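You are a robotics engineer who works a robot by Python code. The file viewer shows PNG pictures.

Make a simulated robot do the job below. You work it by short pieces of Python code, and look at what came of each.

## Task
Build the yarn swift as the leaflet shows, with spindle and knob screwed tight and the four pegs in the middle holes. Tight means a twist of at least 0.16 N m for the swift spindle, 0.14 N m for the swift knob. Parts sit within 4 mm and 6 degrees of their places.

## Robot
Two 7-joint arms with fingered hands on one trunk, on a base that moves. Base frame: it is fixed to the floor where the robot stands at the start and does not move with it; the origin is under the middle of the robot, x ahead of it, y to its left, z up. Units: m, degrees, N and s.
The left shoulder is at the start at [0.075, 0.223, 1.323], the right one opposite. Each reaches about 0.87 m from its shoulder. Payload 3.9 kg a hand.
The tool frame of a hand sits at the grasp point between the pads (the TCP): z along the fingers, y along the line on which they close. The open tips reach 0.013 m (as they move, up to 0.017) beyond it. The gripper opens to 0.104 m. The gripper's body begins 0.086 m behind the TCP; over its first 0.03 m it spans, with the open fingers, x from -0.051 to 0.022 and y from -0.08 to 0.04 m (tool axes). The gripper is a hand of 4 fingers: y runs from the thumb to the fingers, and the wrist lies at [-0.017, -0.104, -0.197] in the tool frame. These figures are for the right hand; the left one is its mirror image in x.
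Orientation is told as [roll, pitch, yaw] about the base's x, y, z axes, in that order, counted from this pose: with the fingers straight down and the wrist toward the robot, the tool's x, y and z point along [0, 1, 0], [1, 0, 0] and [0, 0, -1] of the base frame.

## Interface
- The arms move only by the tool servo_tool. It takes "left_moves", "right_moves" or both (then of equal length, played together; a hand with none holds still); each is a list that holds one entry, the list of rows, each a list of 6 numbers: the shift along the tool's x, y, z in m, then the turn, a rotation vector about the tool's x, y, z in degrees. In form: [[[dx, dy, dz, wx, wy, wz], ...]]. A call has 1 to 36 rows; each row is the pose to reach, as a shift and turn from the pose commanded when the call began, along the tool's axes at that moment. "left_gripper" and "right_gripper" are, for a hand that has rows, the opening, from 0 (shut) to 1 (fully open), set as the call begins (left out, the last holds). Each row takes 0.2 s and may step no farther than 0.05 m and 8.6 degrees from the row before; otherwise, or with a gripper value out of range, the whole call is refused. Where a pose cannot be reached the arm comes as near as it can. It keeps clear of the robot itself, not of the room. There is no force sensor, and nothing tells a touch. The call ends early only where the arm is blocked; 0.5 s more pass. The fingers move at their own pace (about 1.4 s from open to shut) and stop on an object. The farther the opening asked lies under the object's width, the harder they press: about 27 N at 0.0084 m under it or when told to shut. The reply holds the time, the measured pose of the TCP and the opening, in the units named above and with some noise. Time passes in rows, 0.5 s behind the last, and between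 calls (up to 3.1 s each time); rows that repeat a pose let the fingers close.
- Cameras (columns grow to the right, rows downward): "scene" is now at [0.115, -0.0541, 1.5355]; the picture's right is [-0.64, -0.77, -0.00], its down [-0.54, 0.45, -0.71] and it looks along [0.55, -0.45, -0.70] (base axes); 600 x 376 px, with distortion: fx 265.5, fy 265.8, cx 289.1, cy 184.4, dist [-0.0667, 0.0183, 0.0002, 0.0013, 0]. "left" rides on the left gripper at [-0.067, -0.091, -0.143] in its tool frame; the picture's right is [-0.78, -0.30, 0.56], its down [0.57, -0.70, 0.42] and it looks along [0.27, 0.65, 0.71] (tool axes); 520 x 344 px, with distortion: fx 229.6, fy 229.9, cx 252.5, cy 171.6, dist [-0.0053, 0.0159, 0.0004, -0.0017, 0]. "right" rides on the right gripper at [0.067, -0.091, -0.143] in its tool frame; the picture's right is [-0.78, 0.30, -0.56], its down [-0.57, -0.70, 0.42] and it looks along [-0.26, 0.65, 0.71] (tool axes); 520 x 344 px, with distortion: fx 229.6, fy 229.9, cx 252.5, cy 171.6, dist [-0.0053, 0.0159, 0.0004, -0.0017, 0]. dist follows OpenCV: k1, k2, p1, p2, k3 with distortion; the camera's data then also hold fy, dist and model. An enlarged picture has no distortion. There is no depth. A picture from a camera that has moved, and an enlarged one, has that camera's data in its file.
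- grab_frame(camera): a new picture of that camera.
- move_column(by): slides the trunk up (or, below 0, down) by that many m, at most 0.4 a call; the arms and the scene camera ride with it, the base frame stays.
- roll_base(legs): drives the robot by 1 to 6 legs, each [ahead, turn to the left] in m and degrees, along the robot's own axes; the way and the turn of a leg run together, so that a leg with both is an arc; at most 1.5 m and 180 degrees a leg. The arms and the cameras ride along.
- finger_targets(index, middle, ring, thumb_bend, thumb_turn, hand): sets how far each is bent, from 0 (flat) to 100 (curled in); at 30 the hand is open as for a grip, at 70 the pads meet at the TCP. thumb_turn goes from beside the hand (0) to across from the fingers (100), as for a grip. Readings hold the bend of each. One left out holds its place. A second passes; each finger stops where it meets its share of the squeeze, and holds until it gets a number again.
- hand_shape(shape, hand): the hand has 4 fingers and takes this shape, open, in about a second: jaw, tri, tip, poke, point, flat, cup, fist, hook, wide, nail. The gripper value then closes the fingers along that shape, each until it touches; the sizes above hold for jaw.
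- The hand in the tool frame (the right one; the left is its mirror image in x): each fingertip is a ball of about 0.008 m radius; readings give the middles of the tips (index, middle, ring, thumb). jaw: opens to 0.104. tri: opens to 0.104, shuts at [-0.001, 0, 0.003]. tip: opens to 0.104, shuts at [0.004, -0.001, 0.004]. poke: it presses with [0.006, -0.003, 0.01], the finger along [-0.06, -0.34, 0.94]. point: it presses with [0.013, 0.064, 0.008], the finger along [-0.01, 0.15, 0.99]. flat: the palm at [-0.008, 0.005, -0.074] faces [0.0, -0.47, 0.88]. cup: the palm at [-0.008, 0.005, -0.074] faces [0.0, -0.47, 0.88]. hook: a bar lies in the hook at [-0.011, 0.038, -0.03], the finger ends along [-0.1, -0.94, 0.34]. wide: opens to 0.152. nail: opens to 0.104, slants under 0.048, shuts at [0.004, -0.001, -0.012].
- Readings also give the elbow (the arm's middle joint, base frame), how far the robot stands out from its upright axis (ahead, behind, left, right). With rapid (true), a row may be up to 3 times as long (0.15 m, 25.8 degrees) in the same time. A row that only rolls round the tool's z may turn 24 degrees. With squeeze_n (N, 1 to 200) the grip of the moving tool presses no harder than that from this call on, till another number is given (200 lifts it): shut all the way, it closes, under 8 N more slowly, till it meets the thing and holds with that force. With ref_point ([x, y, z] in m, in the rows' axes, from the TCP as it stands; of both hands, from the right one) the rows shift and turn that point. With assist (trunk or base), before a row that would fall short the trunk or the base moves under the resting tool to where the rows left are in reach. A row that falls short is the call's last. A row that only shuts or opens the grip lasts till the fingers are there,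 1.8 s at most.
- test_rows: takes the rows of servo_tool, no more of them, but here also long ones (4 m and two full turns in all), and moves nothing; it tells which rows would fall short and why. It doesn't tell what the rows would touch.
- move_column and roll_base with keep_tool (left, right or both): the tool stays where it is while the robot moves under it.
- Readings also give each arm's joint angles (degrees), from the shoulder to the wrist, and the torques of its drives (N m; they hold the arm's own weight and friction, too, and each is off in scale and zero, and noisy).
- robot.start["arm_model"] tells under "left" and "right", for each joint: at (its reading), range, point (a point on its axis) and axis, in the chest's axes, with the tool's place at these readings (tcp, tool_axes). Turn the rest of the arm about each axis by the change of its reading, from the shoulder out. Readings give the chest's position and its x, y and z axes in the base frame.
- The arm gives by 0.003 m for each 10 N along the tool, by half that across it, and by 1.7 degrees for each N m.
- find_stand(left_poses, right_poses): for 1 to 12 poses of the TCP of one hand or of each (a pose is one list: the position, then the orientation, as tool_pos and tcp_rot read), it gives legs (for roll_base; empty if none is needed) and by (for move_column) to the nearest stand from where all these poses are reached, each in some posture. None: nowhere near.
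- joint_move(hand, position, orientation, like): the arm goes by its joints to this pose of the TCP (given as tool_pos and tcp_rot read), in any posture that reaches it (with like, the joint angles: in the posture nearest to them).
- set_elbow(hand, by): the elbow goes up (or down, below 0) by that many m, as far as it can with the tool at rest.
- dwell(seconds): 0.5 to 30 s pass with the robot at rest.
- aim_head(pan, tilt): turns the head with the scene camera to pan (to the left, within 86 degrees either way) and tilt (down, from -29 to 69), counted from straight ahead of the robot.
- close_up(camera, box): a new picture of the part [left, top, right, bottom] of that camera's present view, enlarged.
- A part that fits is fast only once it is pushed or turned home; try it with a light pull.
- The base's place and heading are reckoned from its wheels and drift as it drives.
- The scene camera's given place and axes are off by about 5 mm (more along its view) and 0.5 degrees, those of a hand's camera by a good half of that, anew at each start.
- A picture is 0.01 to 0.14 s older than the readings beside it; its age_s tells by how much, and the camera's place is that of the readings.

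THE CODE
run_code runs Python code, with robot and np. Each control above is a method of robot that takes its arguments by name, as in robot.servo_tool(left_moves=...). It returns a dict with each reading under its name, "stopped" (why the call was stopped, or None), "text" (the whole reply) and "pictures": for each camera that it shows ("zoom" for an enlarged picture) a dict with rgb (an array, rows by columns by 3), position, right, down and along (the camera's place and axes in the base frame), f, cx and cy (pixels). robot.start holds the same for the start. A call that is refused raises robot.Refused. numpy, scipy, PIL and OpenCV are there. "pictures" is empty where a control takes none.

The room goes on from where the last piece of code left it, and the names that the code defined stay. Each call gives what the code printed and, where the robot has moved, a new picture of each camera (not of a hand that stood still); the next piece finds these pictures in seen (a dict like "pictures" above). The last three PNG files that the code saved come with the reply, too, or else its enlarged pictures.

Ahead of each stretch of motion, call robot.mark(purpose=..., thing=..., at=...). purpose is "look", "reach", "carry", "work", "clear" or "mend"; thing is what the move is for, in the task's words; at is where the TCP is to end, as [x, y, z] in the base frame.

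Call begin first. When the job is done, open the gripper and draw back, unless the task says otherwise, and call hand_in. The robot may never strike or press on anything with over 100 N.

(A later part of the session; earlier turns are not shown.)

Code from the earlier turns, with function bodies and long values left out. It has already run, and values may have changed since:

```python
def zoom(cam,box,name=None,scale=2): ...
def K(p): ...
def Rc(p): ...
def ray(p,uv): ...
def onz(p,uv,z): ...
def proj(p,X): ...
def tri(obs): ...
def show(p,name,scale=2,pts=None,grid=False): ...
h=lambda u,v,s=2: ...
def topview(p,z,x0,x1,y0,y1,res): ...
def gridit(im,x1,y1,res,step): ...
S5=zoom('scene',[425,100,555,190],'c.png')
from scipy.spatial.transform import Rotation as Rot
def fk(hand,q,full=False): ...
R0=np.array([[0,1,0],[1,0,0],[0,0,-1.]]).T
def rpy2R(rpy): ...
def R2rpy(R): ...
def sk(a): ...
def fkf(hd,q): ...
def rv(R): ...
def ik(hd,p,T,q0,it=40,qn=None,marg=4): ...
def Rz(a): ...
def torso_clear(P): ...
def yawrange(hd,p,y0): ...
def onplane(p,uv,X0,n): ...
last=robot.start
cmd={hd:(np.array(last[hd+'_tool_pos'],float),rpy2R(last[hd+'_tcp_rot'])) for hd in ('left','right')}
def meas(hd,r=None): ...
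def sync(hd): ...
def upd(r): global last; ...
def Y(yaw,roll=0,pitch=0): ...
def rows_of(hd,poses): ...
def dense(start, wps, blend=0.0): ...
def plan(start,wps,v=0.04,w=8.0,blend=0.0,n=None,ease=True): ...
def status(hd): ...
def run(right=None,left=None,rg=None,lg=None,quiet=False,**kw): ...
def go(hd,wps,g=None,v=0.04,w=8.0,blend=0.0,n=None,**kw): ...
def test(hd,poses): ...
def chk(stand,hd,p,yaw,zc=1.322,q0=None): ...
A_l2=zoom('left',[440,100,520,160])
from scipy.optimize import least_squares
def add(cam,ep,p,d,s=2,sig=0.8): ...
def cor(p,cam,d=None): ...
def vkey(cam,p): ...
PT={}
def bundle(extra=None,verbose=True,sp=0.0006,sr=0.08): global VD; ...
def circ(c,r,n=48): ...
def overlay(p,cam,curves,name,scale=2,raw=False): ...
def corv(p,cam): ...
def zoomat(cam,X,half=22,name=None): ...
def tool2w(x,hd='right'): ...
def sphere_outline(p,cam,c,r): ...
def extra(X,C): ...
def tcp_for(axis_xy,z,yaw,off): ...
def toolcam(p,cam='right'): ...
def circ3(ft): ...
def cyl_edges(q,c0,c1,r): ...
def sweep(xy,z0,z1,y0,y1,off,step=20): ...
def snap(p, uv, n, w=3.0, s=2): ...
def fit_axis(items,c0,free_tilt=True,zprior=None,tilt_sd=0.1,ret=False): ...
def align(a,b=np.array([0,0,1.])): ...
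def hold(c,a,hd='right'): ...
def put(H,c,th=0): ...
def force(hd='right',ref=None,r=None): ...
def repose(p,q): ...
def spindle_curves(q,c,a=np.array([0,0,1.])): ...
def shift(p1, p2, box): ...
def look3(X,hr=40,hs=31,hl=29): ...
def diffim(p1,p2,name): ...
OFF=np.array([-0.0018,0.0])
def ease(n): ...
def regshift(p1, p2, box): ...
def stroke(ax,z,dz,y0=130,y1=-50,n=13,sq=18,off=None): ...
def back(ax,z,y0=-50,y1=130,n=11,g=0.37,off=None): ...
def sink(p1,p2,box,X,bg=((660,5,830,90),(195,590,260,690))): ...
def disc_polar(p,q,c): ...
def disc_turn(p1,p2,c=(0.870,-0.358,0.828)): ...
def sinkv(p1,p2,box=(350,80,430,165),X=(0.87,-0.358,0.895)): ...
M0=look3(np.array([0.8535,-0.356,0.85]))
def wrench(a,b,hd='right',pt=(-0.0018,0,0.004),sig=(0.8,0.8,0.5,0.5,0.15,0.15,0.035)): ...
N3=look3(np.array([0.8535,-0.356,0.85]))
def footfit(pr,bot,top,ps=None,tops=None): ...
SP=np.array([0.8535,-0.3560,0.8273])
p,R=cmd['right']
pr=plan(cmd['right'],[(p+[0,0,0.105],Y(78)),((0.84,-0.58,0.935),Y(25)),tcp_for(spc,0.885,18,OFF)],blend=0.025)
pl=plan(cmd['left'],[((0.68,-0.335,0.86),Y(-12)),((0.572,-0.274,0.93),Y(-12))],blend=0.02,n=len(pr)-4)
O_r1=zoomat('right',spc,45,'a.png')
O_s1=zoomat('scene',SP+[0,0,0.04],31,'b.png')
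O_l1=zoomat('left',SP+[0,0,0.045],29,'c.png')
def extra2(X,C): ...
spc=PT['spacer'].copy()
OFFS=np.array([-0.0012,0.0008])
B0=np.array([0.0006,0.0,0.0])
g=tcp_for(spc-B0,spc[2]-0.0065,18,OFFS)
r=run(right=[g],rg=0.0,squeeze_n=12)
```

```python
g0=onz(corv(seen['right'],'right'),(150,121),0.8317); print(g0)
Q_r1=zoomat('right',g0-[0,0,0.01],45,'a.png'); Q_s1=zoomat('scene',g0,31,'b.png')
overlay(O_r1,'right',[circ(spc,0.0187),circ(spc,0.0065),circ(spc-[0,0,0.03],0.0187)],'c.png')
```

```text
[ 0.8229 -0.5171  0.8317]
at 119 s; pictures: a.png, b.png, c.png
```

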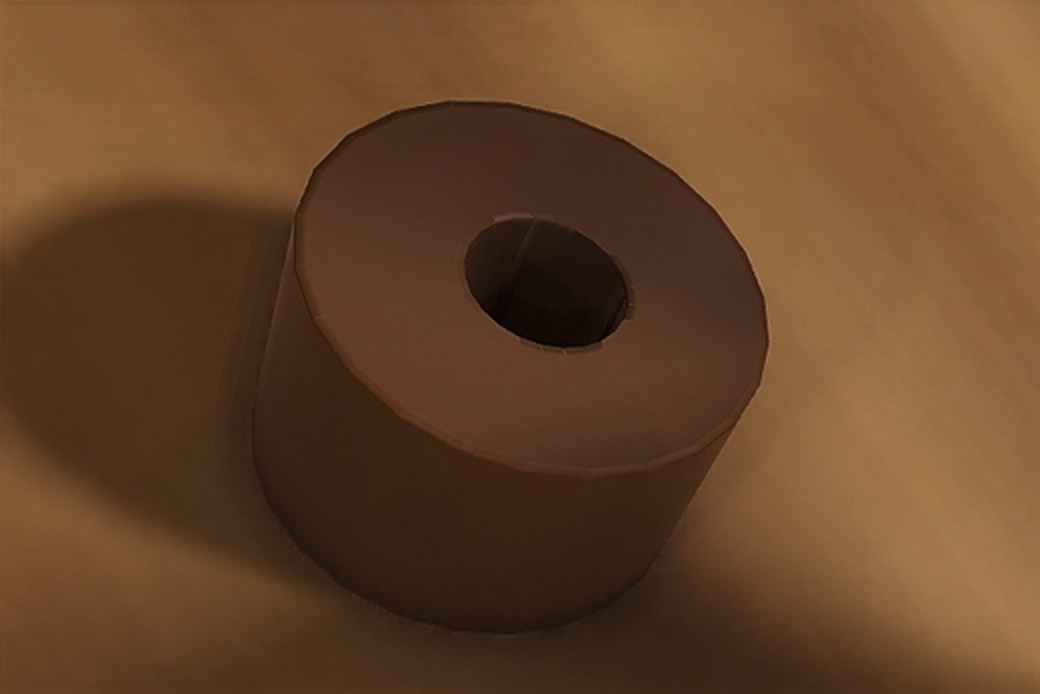

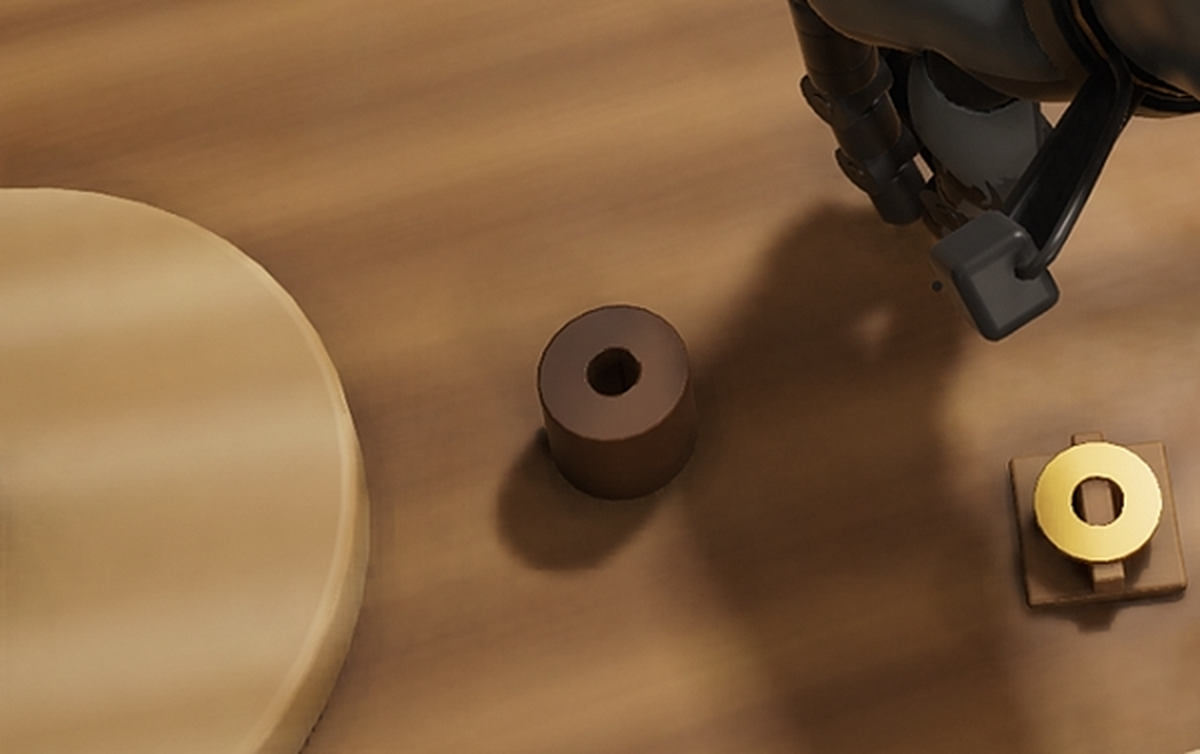

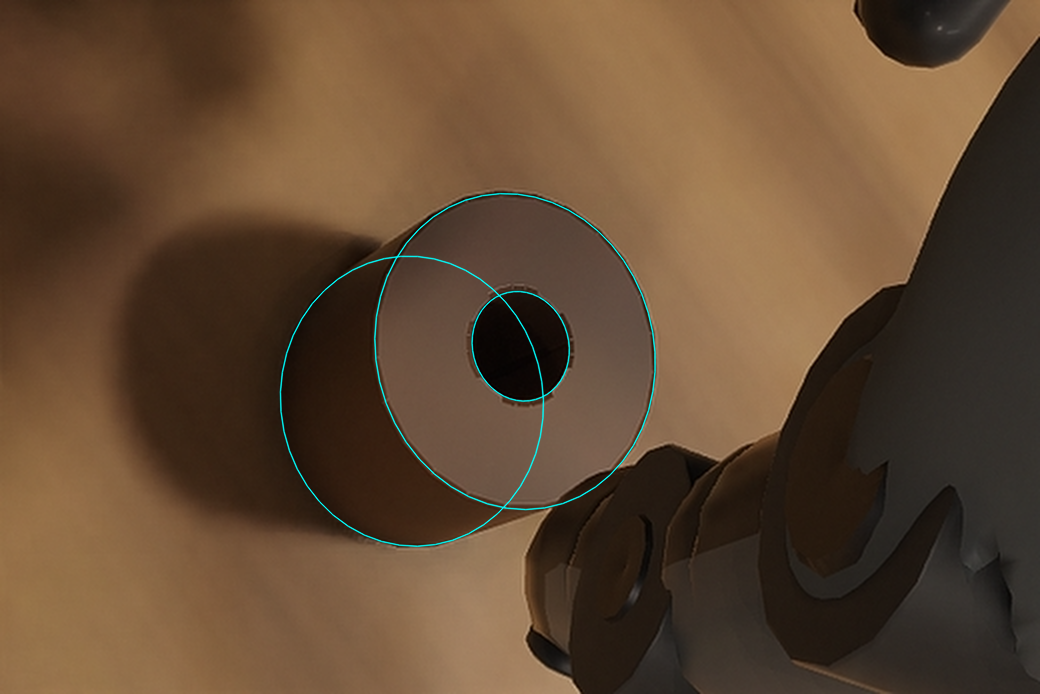

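```python
X,e=tri([(corv(Q_r1,'right'),h(547,283)),(corv(Q_s1,'scene'),h(614,371))]); print(X,e,onz(corv(Q_r1,'right'),h(547,283),0.8317))
spc=(X+onz(corv(Q_r1,'right'),h(547,283),0.8317))/2; spc[2]=0.8317
robot.mark(purpose='mend',thing='spacer',at=[float(spc[0]),float(spc[1]),0.823])
OFFS=np.array([-0.0016,0.0008]); B0=np.array([0.0003,-0.0004,0])
g=tcp_for(spc-B0,0.8225,25,OFFS); p,R=cmd['right']
r=go('right',[(p+[0,0.01,0.025],R),(g[0]+[0,-0.005,0.032],g[1]),g],g=0.5,v=0.028,blend=0.015,squeeze_n=4)
print(r['right_fingertips'])
R_r0=zoomat('right',spc-[0,0,0.01],50)
q=toolcam(R_r0); overlay(q,'right',[circ([*OFFS,0.8228-0.8317],0.0187),circ([*OFFS,0.8228-0.8317],0.0065)],'a.png',raw=True)
```

```text
[ 0.8208 -0.5186  0.8347] [0.3, 0.3] [ 0.8231 -0.5172  0.8317]
right t 120.5 pos [ 0.8214 -0.5161  0.8238] rot [-0.3, 0.0, 24.8] err mm [1.2 0.3 1.3] deg [-0.27 -0.13 -0.2 ] w 0.0514 q [19.9, 63.8, -68.3, 105.6, 3.6, -37.2, 74.4] elbow [0.5619, -0.8281, 1.188]
[[0.0099, 0.0329, 0.0037], [-0.0104, 0.0333, 0.0044], [-0.0294, -0.0078, -0.0537], [0.0001, -0.0359, 0.0027]]
at 121 s; pictures: scene, right, a.png
```

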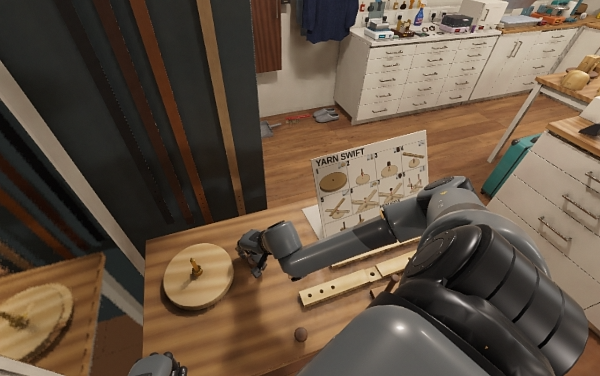

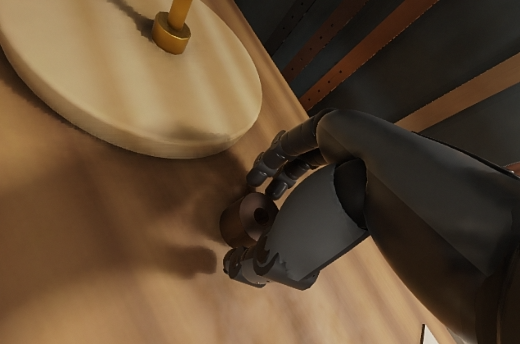

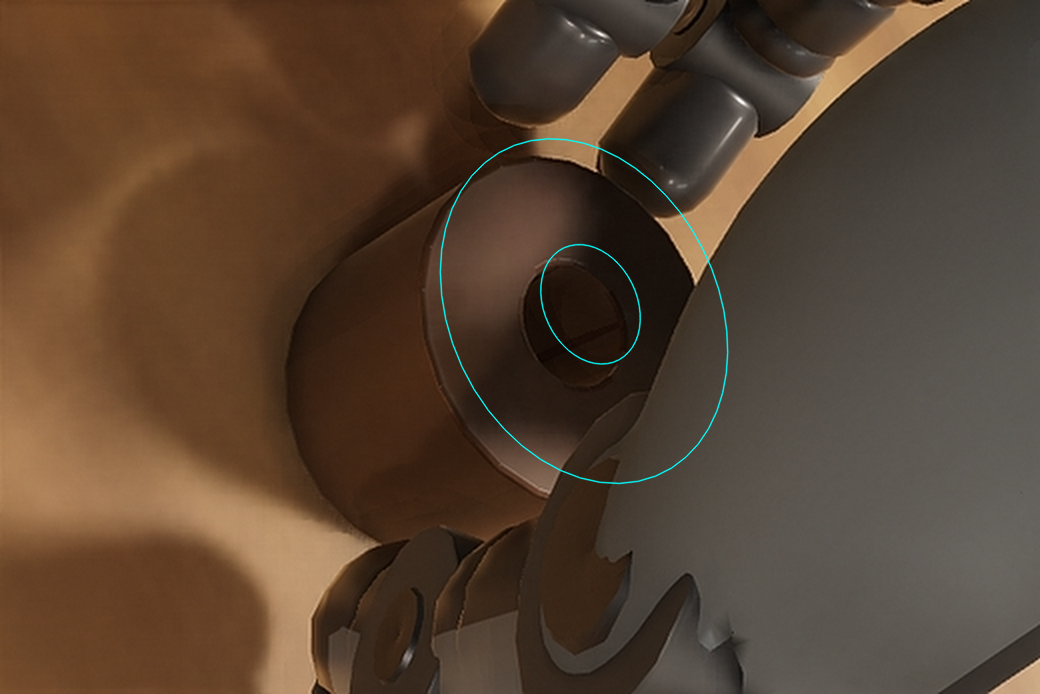

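```python
def ontool(p,uv,z,cam='right'): return onz(toolcam(p,cam),uv,z)
t=ontool(R_r0,h(575,324),0.8235-0.8317); print(t)
p,R=cmd['right']; d=np.array([t[0]-OFFS[0],t[1]-OFFS[1],0])
g=(p+R@d,R); print(d)
r=run(right=[g]*5,rg=0.30,squeeze_n=4); print(r['right_fingertips'],circ3(r['right_fingertips']))
R_r1=zoomat('right',spc-[0,0,0.01],50)
q=toolcam(R_r1); overlay(q,'right',[circ([*OFFS,0.8235-0.8317],0.0187),circ([*OFFS,0.8235-0.8317],0.0065),circ([*OFFS,0.8235-0.8017],0.0187)],'a.png',raw=True)
```

```text
[-0.001  -0.0021 -0.0082]
[ 0.0006 -0.0029  0.    ]
right t 122.0 pos [ 0.8186 -0.5173  0.8229] rot [-0.3, 0.0, 24.8] err mm [ 1.2 -0.2  0.4] deg [-0.27 -0.13 -0.2 ] w 0.0319 q [19.5, 63.9, -68.2, 105.9, 3.2, -37.2, 74.7] elbow [0.5623, -0.8284, 1.1836]
[[0.0096, 0.0216, 0.0037], [-0.0112, 0.0229, 0.0036], [-0.0306, -0.0068, -0.0595], [-0.0002, -0.0254, 0.0035]] (array([-0.0022, -0.0005]), np.float64(0.025024325255434923))
at 122 s; pictures: scene, right, a.png
```

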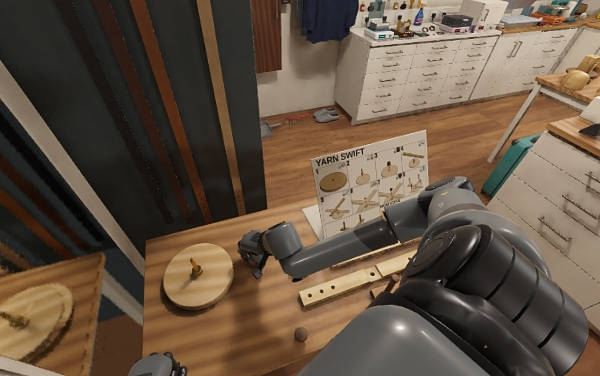

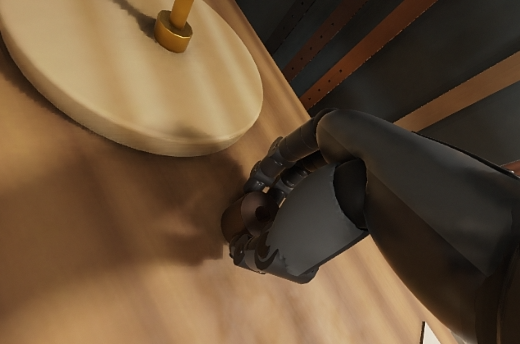

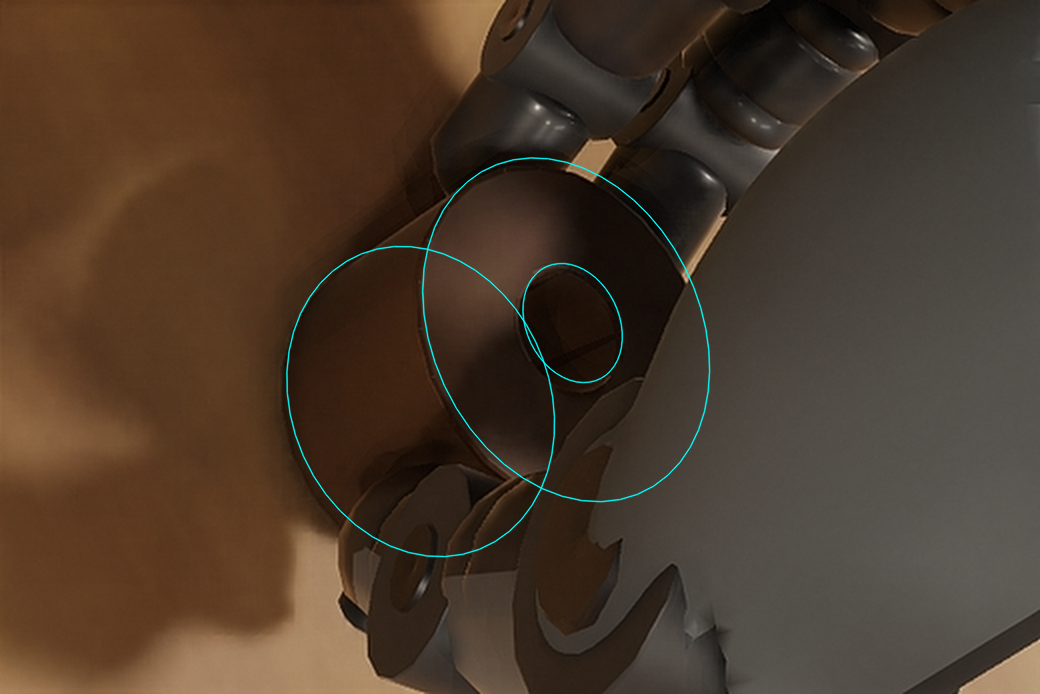

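```python
OFFS=np.array([-0.0014,0.0001]); SP=np.array([0.8528,-0.3562,0.8273]); B0=np.array([0.0008,-0.0005,0])
robot.mark(purpose='carry',thing='spacer',at=[0.853,-0.356,0.867])
p,R=cmd['right']
r=go('right',[(p+[0,0,0.07],R),((0.842,-0.41,0.955),Y(75)),tcp_for(SP-B0,0.945,90,OFFS)],blend=0.035,v=0.035)
print(r['right_fingertips'],circ3(r['right_fingertips']))
T1=look3(SP+[0,0,0.09]); show(T1[0],'a.png');show(T1[1],'b.png');show(T1[2],'c.png')
```

```text
right t 125.1 pos [ 0.85   -0.3548  0.9455] rot [-0.2, 0.0, 89.8] err mm [-0.6  1.   0.5] deg [-0.  -0.2 -0.2] w 0.0298 q [69.0, 56.5, -87.9, 99.4, 99.6, -32.3, -29.5] elbow [0.6965, -0.7263, 1.2994]
[[0.0096, 0.0216, 0.0037], [-0.0112, 0.0229, 0.0036], [-0.0301, -0.0073, -0.0553], [-0.0001, -0.0262, 0.0025]] (array([-0.0022, -0.0009]), np.float64(0.025410370336289016))
at 125 s; pictures: scene, right, a.png, b.png, c.png
```

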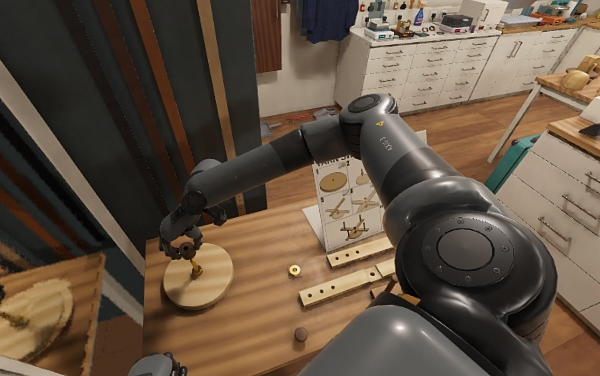

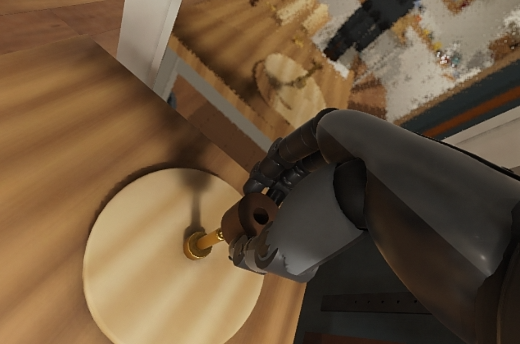

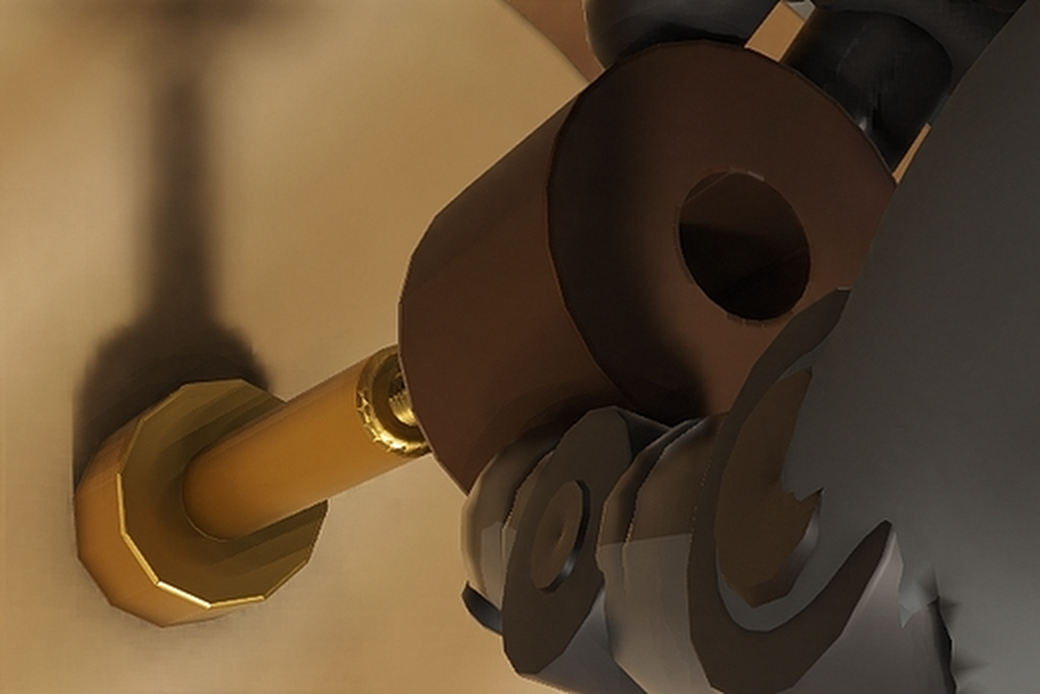

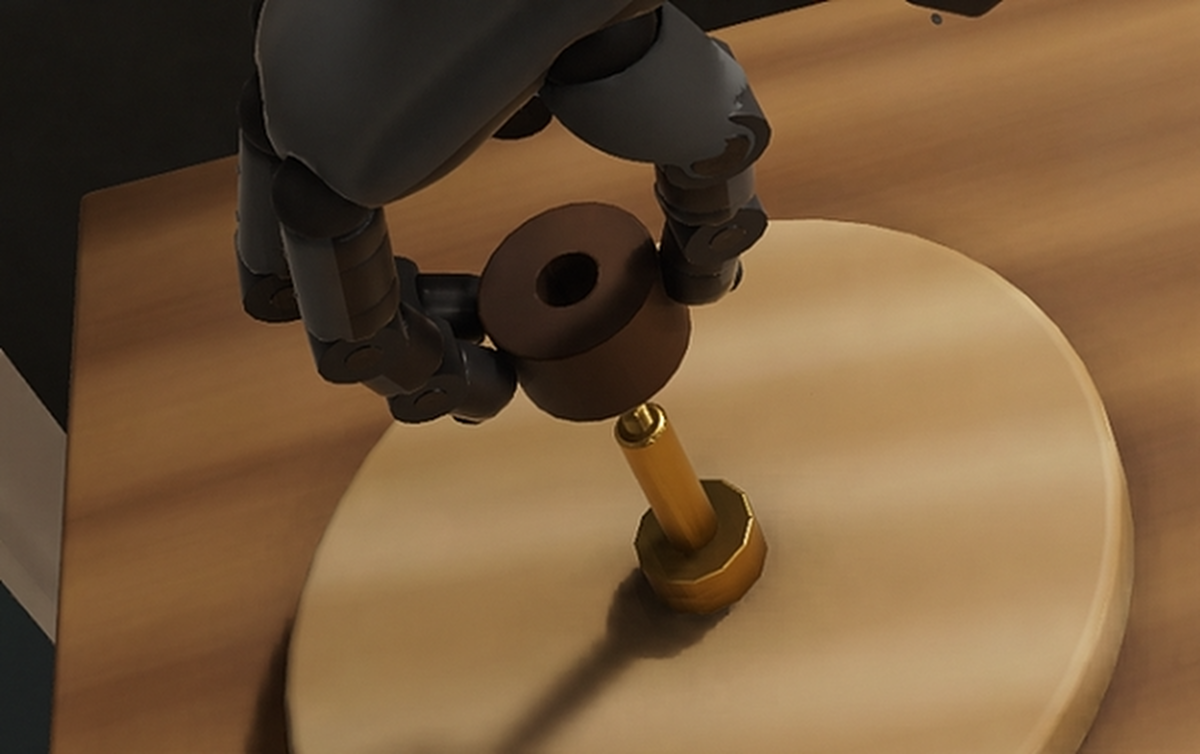

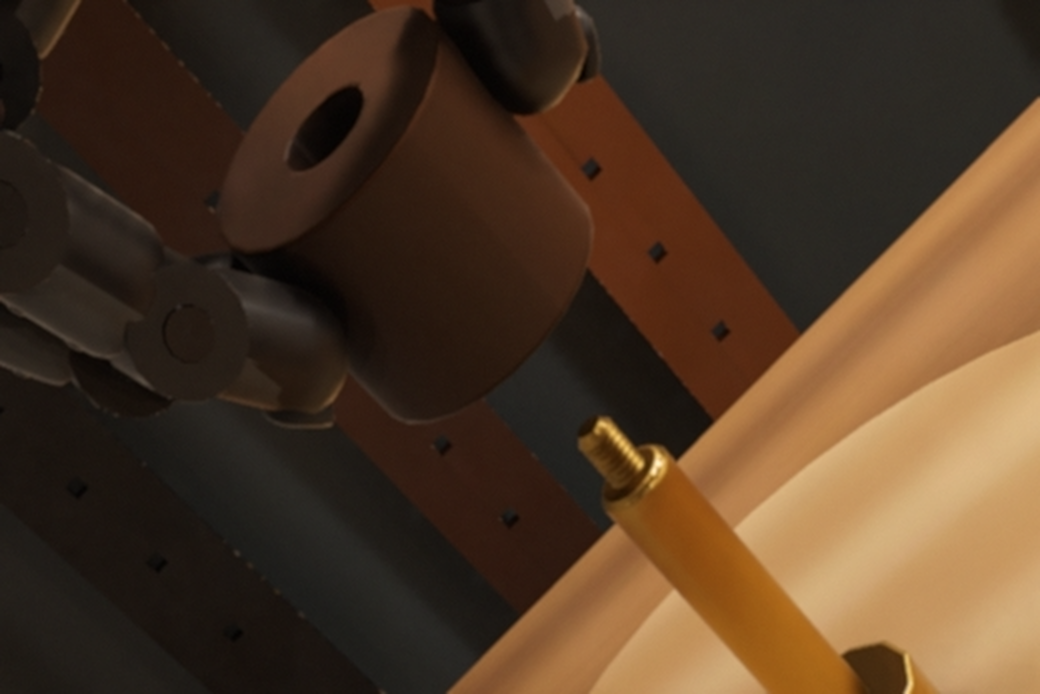

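```python
def resid(items,c,a=np.array([0,0,1.])):
    out=[]
    for q,uv,kind,r,hz in items:
        o,d=ray(q,uv);ff=q['f']
        if kind=='e':
            n=np.cross(a,d);n/=np.linalg.norm(n);out.append((abs((o-c)@n)-r)/np.linalg.norm(o-c)*ff)
        elif kind=='c':
            cc=c+a*hz;X=o+d*((cc-o)@a)/(d@a);rr=X-cc;u=rr/np.linalg.norm(rr);t=np.cross(a,u);n=np.cross(t,d);n/=np.linalg.norm(n)
            out.append((np.linalg.norm(rr)-r)*abs(u@n)/np.linalg.norm(o-c)*ff)
        else: out+=list(proj(q,c+a*hz)-uv)
    return np.array(out)
def anchor(q,feats,c):
    def mk(x):
        d=dict(q); d['position']=q['position']+x[0]*np.array(q['right'])+x[1]*np.array(q['down']); return d
    f=lambda x:np.r_[resid([(mk(x),)+tuple(ft) for ft in feats],c),x/0.003]
    s=least_squares(f,[0,0],x_scale=1e-3,loss='soft_l1'); print('anchor shift mm',np.round(s.x*1000,2),'res',np.round(f(s.x)[:-2],1)); return mk(s.x)
ar=anchor(corv(T1[0],'right'),[(snap(T1[0],uv,(0.5,0.86)),'e',0.006,0) for uv in [(300,397),(340,374),(345,490),(380,472)]]+[(h(*uv),'c',0.0136,0.016) for uv in [(121,475),(126,535),(159,584),(210,606),(266,599),(308,565),(238,380),(184,385)]],SP)
as_=anchor(corv(T1[1],'scene'),[(snap(T1[1],uv,(0.9,-0.43),2),'e',0.006,0) for uv in [(680,445),(695,476),(628,465),(645,497)]]+[(h(*uv),'c',0.0136,0.016) for uv in [(753,519),(746,548),(724,571),(694,582),(666,580),(637,545),(722,480)]],SP)
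al=anchor(corv(T1[2],'left'),[(snap(T1[2],uv,(0.77,-0.64)),'e',0.006,0) for uv in [(760,560),(820,630),(700,620),(740,664)]]+[(h(591,428),'p',0,0.0747)],SP)
it=[(ar,h(744,247),'p',0,0.030),(as_,h(567,279),'p',0,0.030),(al,h(325,127),'p',0,0.030)]
it+=[(ar,h(*uv),'c',0.0187,0) for uv in [(410,256),(399,302),(399,352),(411,403),(435,450)]]+[(ar,snap(T1[0],uv,(0.62,0.78)),'e',0.0187,0) for uv in [(470,183),(540,125)]]
it+=[(as_,h(*uv),'c',0.0187,0) for uv in [(691,330),(680,367),(650,400),(610,418),(570,419)]]
it+=[(al,h(*uv),'c',0.0187,0) for uv in [(593,232),(580,285),(530,356),(460,411),(415,423)]]+[(al,snap(T1[2],uv,(0.77,-0.64)),'e',0.0187,0) for uv in [(530,136),(560,172),(365,388)]]
c,a=fit_axis(it,SP+[0,0,0.097]); print('offset mm',(c-SP)*1000)
```

```text
anchor shift mm [-0.14  0.25] res [ 0.2  0.1 -0.3 -0.4 -0.2  0.3  0.8  0.6  1.5  2.1  0.9  1.5]
anchor shift mm [-0.53 -0.4 ] res [-0.7 -0.8  0.1  0.1  0.2  0.8  0.6 -0.3 -0.9  0.   0.6]
anchor shift mm [0.35 0.37] res [-0.5 -0.4 -0.2 -0.2 -0.3  0.2]
axis pt [ 0.8561 -0.3562  0.9227] +- [0.16 0.23 0.23] tilt deg [-3.43  0.65] +- [0.6  0.64] res [-0.4 -0.1 -0.3 -1.2 -0.1 -0.9 -0.2  0.6 -0.8  0.6  0.1 -0.1 -0.3 -0.9 -0.1  1.1  0.2 -0.3 -0.7 -1.5 -2.1  1.2  1.2  0.8  0.9  0.5  0.8  2.2  1.1
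 -0.6  0.1]
offset mm [ 3.3236  0.0115 95.3875]
at 125 s; pictures: none, as the robot has not moved
```

```python
H=hold(c,a)
ps=plan(cmd['right'],[put(H,SP+[0,0,0.080])],n=3)+[put(H,SP+[0,0,z]) for z in (0.073,0.067,0.063,0.059,0.055)]
r=run(right=ps); print(r['right_fingertips'])
T2=look3(SP+[0,0,0.075])
diffim(T1[0],T2[0],'a.png')
q=repose(T2[2],al); c2=SP+[0,0,0.055]
overlay(q,'left',[circ(c2,0.0187),circ(c2+[0,0,0.03],0.0187),circ(c2+[0,0,0.03],0.0065)]+spindle_curves(q,SP),'b.png',raw=True)
```

```text
right t 127.1 pos [ 0.8496 -0.3566  0.9049] rot [3.1, -0.5, 89.6] err mm [ 1.  -0.5 -0. ] deg [-0.15 -0.32 -0.38] w 0.0297 q [63.8, 51.7, -85.2, 91.7, 104.5, -34.0, -37.0] elbow [0.6938, -0.712, 1.2666]
[[0.0096, 0.0216, 0.0037], [-0.0112, 0.0229, 0.0036], [-0.0301, -0.0073, -0.0553], [-0.0001, -0.0262, 0.0025]]
at 127 s; pictures: scene, right, a.png, b.png
```

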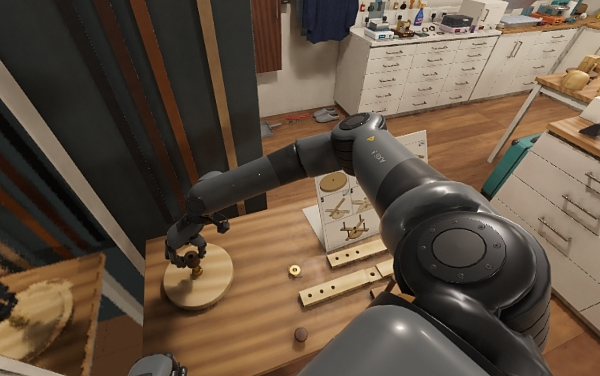

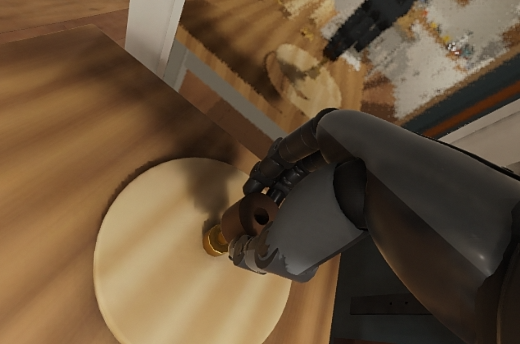

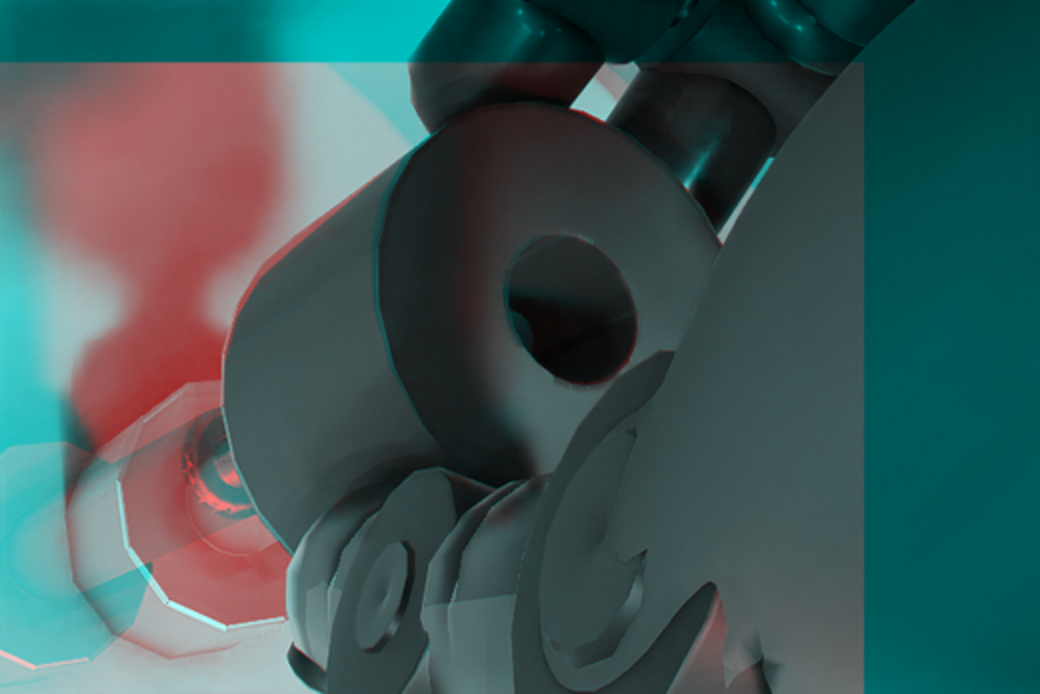

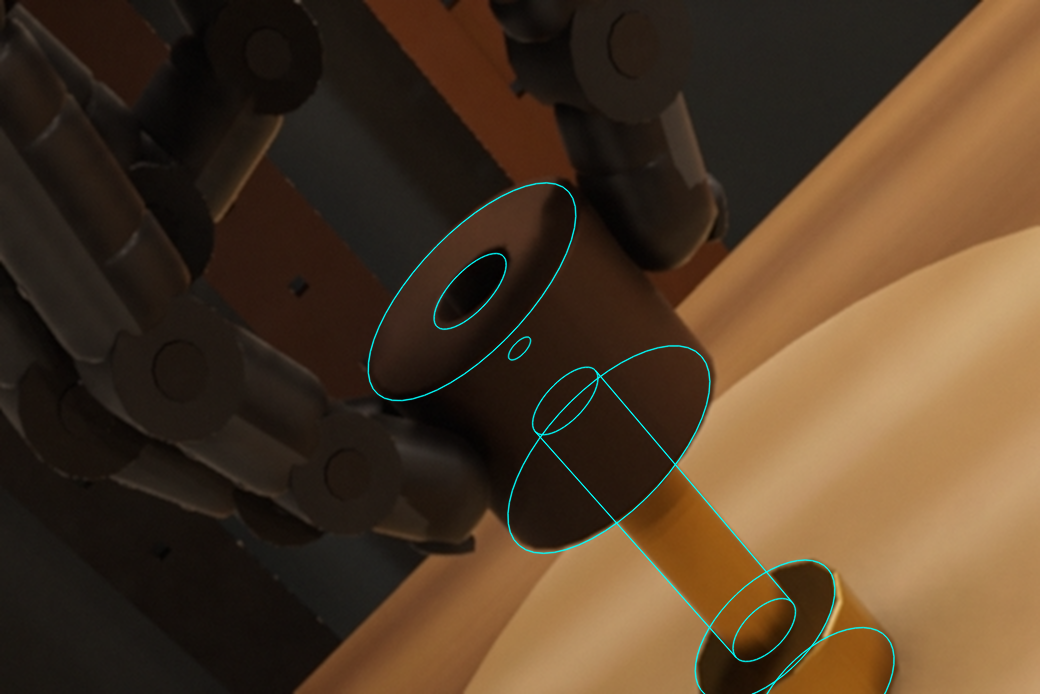

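```python
ps=[put(H,SP+[0,0,z]) for z in (0.047,0.036,0.026,0.019,0.0155)]
r=run(right=ps); print(r['right_fingertips'])
robot.mark(purpose='clear',thing='spacer',at=[0.85,-0.357,0.94])
r=run(right=[cmd['right']],rg=0.52)
T3=look3(SP+[0,0,0.05])
q=repose(T3[2],al); c2=SP+[0,0,0.016]
overlay(q,'left',[circ(c2,0.0187),circ(c2+[0,0,0.03],0.0187)]+spindle_curves(q,SP),'b.png',raw=True)
# wrist rings in the start picture
Ps=np.array([0.2185,-0.686,1.1323]); Wt=np.array([-0.017,-0.104,-0.197]); Ax=np.array([0,0.6018,0.7986]); e1=np.array([1.,0,0]); e2=np.cross(Ax,e1)
def ring(s,r):
    t=np.linspace(0,2*np.pi,49); return Wt+Ax*s+r*(np.outer(np.cos(t),e1)+np.outer(np.sin(t),e2))
overlay(S5,'scene',[Ps+ring(s,r)@R0.T for s,r in ((0.06,0.03),(0.075,0.03),(0.09,0.025),(0.11,0.025))]+[Ps+R0@np.array(f) for f in robot.start['right_fingertips']],'a.png')
```

```text
right t 128.5 pos [ 0.849  -0.3566  0.8667] rot [3.1, -0.5, 89.6] err mm [ 0.4 -0.5  1.3] deg [-0.15 -0.32 -0.38] w 0.0297 q [60.5, 47.3, -85.3, 85.4, 105.3, -32.7, -41.7] elbow [0.6908, -0.6972, 1.2455]
[[0.0096, 0.0216, 0.0037], [-0.0112, 0.0229, 0.0036], [-0.0301, -0.0073, -0.0553], [-0.0001, -0.0262, 0.0025]]
right t 129.8 pos [ 0.8492 -0.3566  0.8664] rot [3.1, -0.5, 89.7] err mm [ 0.6 -0.5  1. ] deg [-0.15 -0.32 -0.28] w 0.0519 q [60.5, 47.3, -85.4, 85.4, 105.3, -32.6, -41.6] elbow [0.6908, -0.6972, 1.2455]
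at 130 s; pictures: scene, right, b.png, a.png
```

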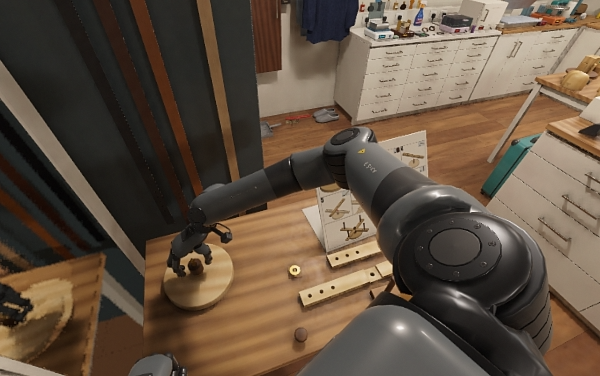

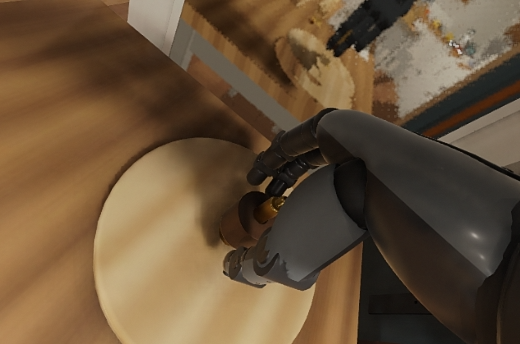

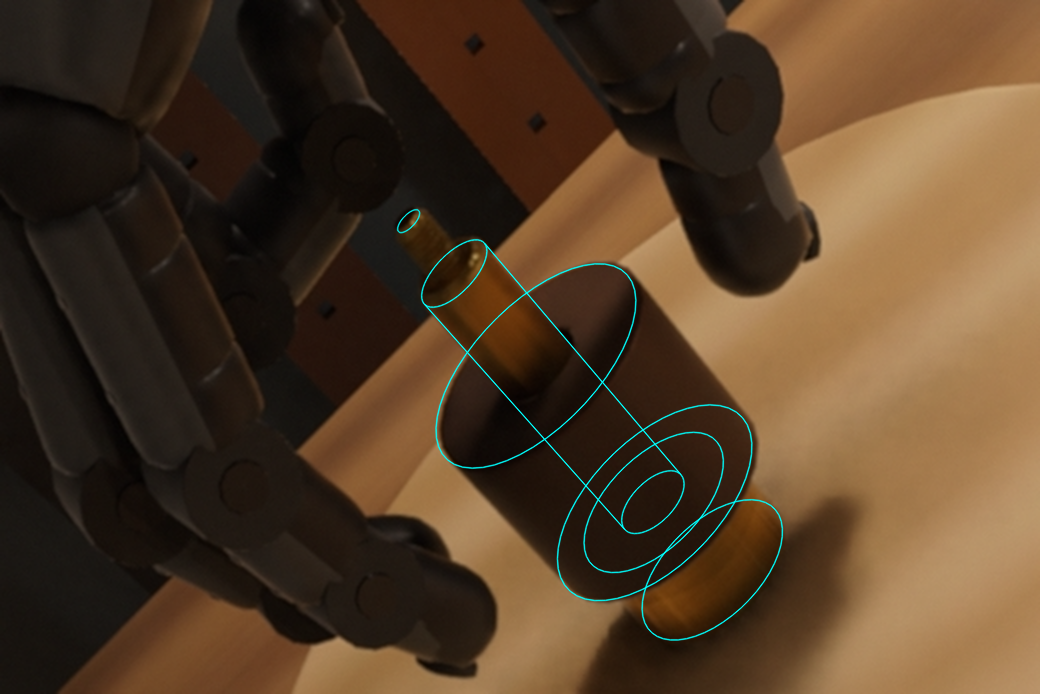

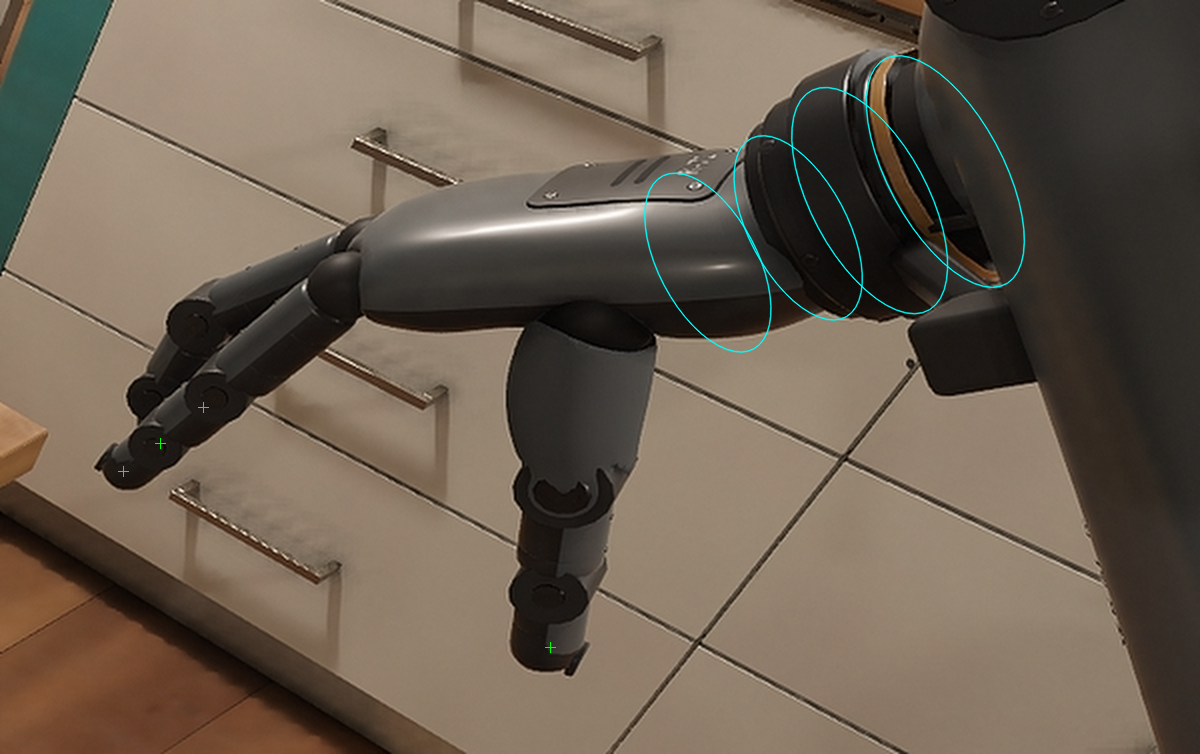

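```python
def side(pic,q,Pc,uv,x):
    p,R=Pc; X=onplane(repose(pic,q),h(*uv),p+R@np.array([x,0,0]),R[:,0]); return np.round(R.T@(X-p),4)
P3=(np.array([0.849,-0.3566,0.8664]),rpy2R([3.1,-0.5,89.7])); P2=(np.array([0.8494,-0.3566,0.9049]),rpy2R([3.1,-0.5,89.6]))
print(last['right_fingertips'],last['right_bend'])
for n,uv,x in [('tip',(452,606),0.01),('dip',(372,598),0.019),('dip edge',(350,640),0.019),('pip',(245,487),0.02),('pip edge',(210,540),0.02),('nail',(450,672),0.01),('th tip',(757,245),0.0),('th ip',(732,103),0.01),('th ip edge',(782,95),0.01),('th nail',(818,235),0.0)]: print(n,side(T3[2],al,P3,uv,x))
print('--')
for n,uv,x in [('tip',(445,495),0.01),('dip',(347,475),0.019),('dip edge',(325,527),0.019),('pip',(180,370),0.02),('pip edge',(140,422),0.02),('nail',(445,550),0.01),('th tip',(660,218),0.0),('th ip',(633,47),0.01),('th nail',(727,210),0.0)]: print(n,side(T2[2],al,P2,uv,x))
def frame(a,b,c):
    v=(PT[a]-PT[b]);v[2]=0;v/=np.linalg.norm(v);u=np.array([v[1],-v[0],0]);return PT[c].copy(),u,v
Lc,Lu,Lv=frame('L1','L6','Lc'); Uc,Uu,Uv=frame('U1','U6','Uc')
print('yaw',np.degrees(np.arctan2(Lu[1],Lu[0])),np.degrees(np.arctan2(Uu[1],Uu[0])))
for n in ['L1','L2','L3','L4','L5','L6','Lfl','Lnl','Lfr','Lnr','Lnotch_fl','Lnotch_nr','Unl','Unr','Uc','hfl','hnl','hnr','peg1','peg2','peg3','peg4']: print(n,np.round([(PT[n]-Lc)@Lu,(PT[n]-Lc)@Lv,PT[n][2]],4))
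```

```text
[[0.0097, 0.0352, 0.004], [-0.0113, 0.0344, 0.0043], [-0.0306, -0.0072, -0.054], [-0.0004, -0.0357, 0.0027]] [49.0, 49.0, 95.0, 50.0, 100.0]
tip [0.01   0.0339 0.003 ]
dip [ 0.019   0.0414 -0.0111]
dip edge [ 0.019   0.0478 -0.0092]
pip [ 0.02    0.0429 -0.0358]
pip edge [ 0.02    0.0514 -0.0344]
nail [0.01   0.041  0.0101]
th tip [ 0.     -0.0354  0.004 ]
th ip [ 0.01   -0.0426 -0.018 ]
th ip edge [ 0.01   -0.0488 -0.0135]
th nail [-0.     -0.0435  0.01  ]
--
tip [0.01   0.0224 0.0039]
dip [ 0.019   0.0304 -0.011 ]
dip edge [ 0.019   0.0372 -0.0086]
pip [ 0.02    0.0364 -0.0354]
pip edge [ 0.02    0.0445 -0.0348]
nail [0.01   0.0276 0.0091]
th tip [-0.     -0.0254  0.0037]
th ip [ 0.01   -0.0346 -0.0177]
th nail [ 0.     -0.0334  0.0098]
yaw -6.031611995528463 -7.102198674027756
L1 [0.0001 0.2    0.8194]
L2 [0.0001 0.165  0.8194]
L3 [0.0001 0.1299 0.8194]
L4 [ 0.0002 -0.1301  0.8194]
L5 [ 0.0003 -0.1654  0.8194]
L6 [ 0.0001 -0.2     0.8194]
Lfl [0.0198 0.2246 0.8194]
Lnl [-0.0197  0.2245  0.8195]
Lfr [ 0.0197 -0.2243  0.8194]
Lnr [-0.0196 -0.225   0.8194]
Lnotch_fl [0.0195 0.0204 0.8195]
Lnotch_nr [-0.0196 -0.0205  0.8194]
Unl [0.0587 0.1044 0.8194]
Unr [ 0.0507 -0.3449  0.8194]
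Uc [ 0.0748 -0.1214  0.8194]
hfl [-0.043  0.034  0.823]
hnl [-0.092   0.0383  0.8231]
hnr [-0.1137 -0.1992  0.8231]
peg1 [-0.0706  0.0066  0.9256]
peg2 [-0.0763 -0.0524  0.9256]
peg3 [-0.0801 -0.113   0.9256]
peg4 [-0.0862 -0.1715  0.9256]
at 130 s; pictures: none, as the robot has not moved
```

```python
yawL=-6.03
def pose_on(P,u,v,z,Ru,Rv,yaw,tool_pt,pitch=0.0):
    R=Rz(yaw)@Rot.from_euler('y',pitch,degrees=True).as_matrix()@R0
    X=np.array([P[0],P[1],0])+u*Ru+v*Rv+[0,0,z]; return X-R@np.array(tool_pt),R
gL=pose_on(Lc,0,-0.035,0.8019+0.0108,Lu,Lv,yawL,(0,-0.018,0.003),pitch=2.0)
print(gL[0],R2rpy(gL[1]),'wrist',gL[0]+gL[1]@Wt)
p,R=cmd['right']
pr=plan(cmd['right'],[(p+[0,0,0.075],R),((0.76,-0.58,0.96),Y(40)),(gL[0]+[0,0.02,0.11],gL[1]),(gL[0]+[0,0,0.06],gL[1])],blend=0.03,v=0.048,w=8.4)
print(len(pr)); test('right',pr+[gL]);
```

```text
[ 0.651  -0.8549  0.8151] [ 0.    2.   -6.03] wrist [ 0.5527 -0.8616  1.0156]
16
every row is in reach
right fingertips at the last pose, as now bent (base frame): [[0.687, -0.849, 0.81], [0.684, -0.87, 0.81], [0.643, -0.884, 0.869], [0.616, -0.851, 0.813]]
at 130 s; pictures: scene
```

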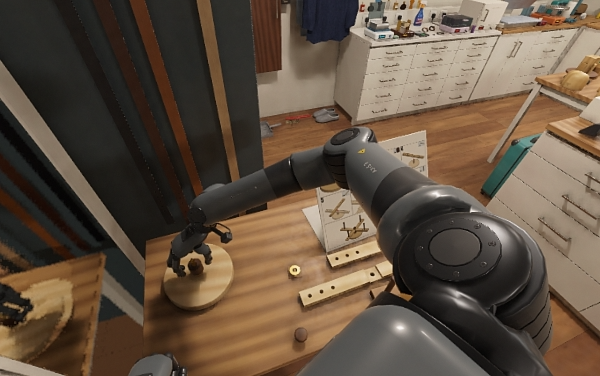

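```python
robot.mark(purpose='reach',thing='lower swift arm',at=[float(x) for x in gL[0]])
r=run(right=pr,squeeze_n=22)
r=upd(robot.finger_targets(hand='right',index=63,middle=63,ring=63,thumb_bend=37,thumb_turn=99)); print(r['right_fingertips'],r['right_bend'])
U_r1=zoomat('right',Lc+[0,0.02,0],75,'a.png'); U_s1=zoomat('scene',SP+[0,0,0.04],31,'b.png'); U_l1=zoomat('left',SP+[0,0,0.045],29)
```

```text
right t 134.8 pos [ 0.6504 -0.8545  0.8752] rot [-0.1, 1.8, -6.2] err mm [-0.6  0.4  0.1] deg [-0.12 -0.19 -0.17] w 0.0518 q [-47.1, 16.1, 24.2, 124.3, 34.6, -51.2, -2.7] elbow [0.2258, -0.7339, 1.1228]
[[0.0086, 0.0173, 0.0051], [-0.0111, 0.0173, 0.0041], [-0.0301, -0.0011, -0.0328], [0.0015, -0.052, 0.0026]] [63.0, 63.0, 83.0, 36.0, 97.0]
at 136 s; pictures: scene, right, a.png, b.png
```

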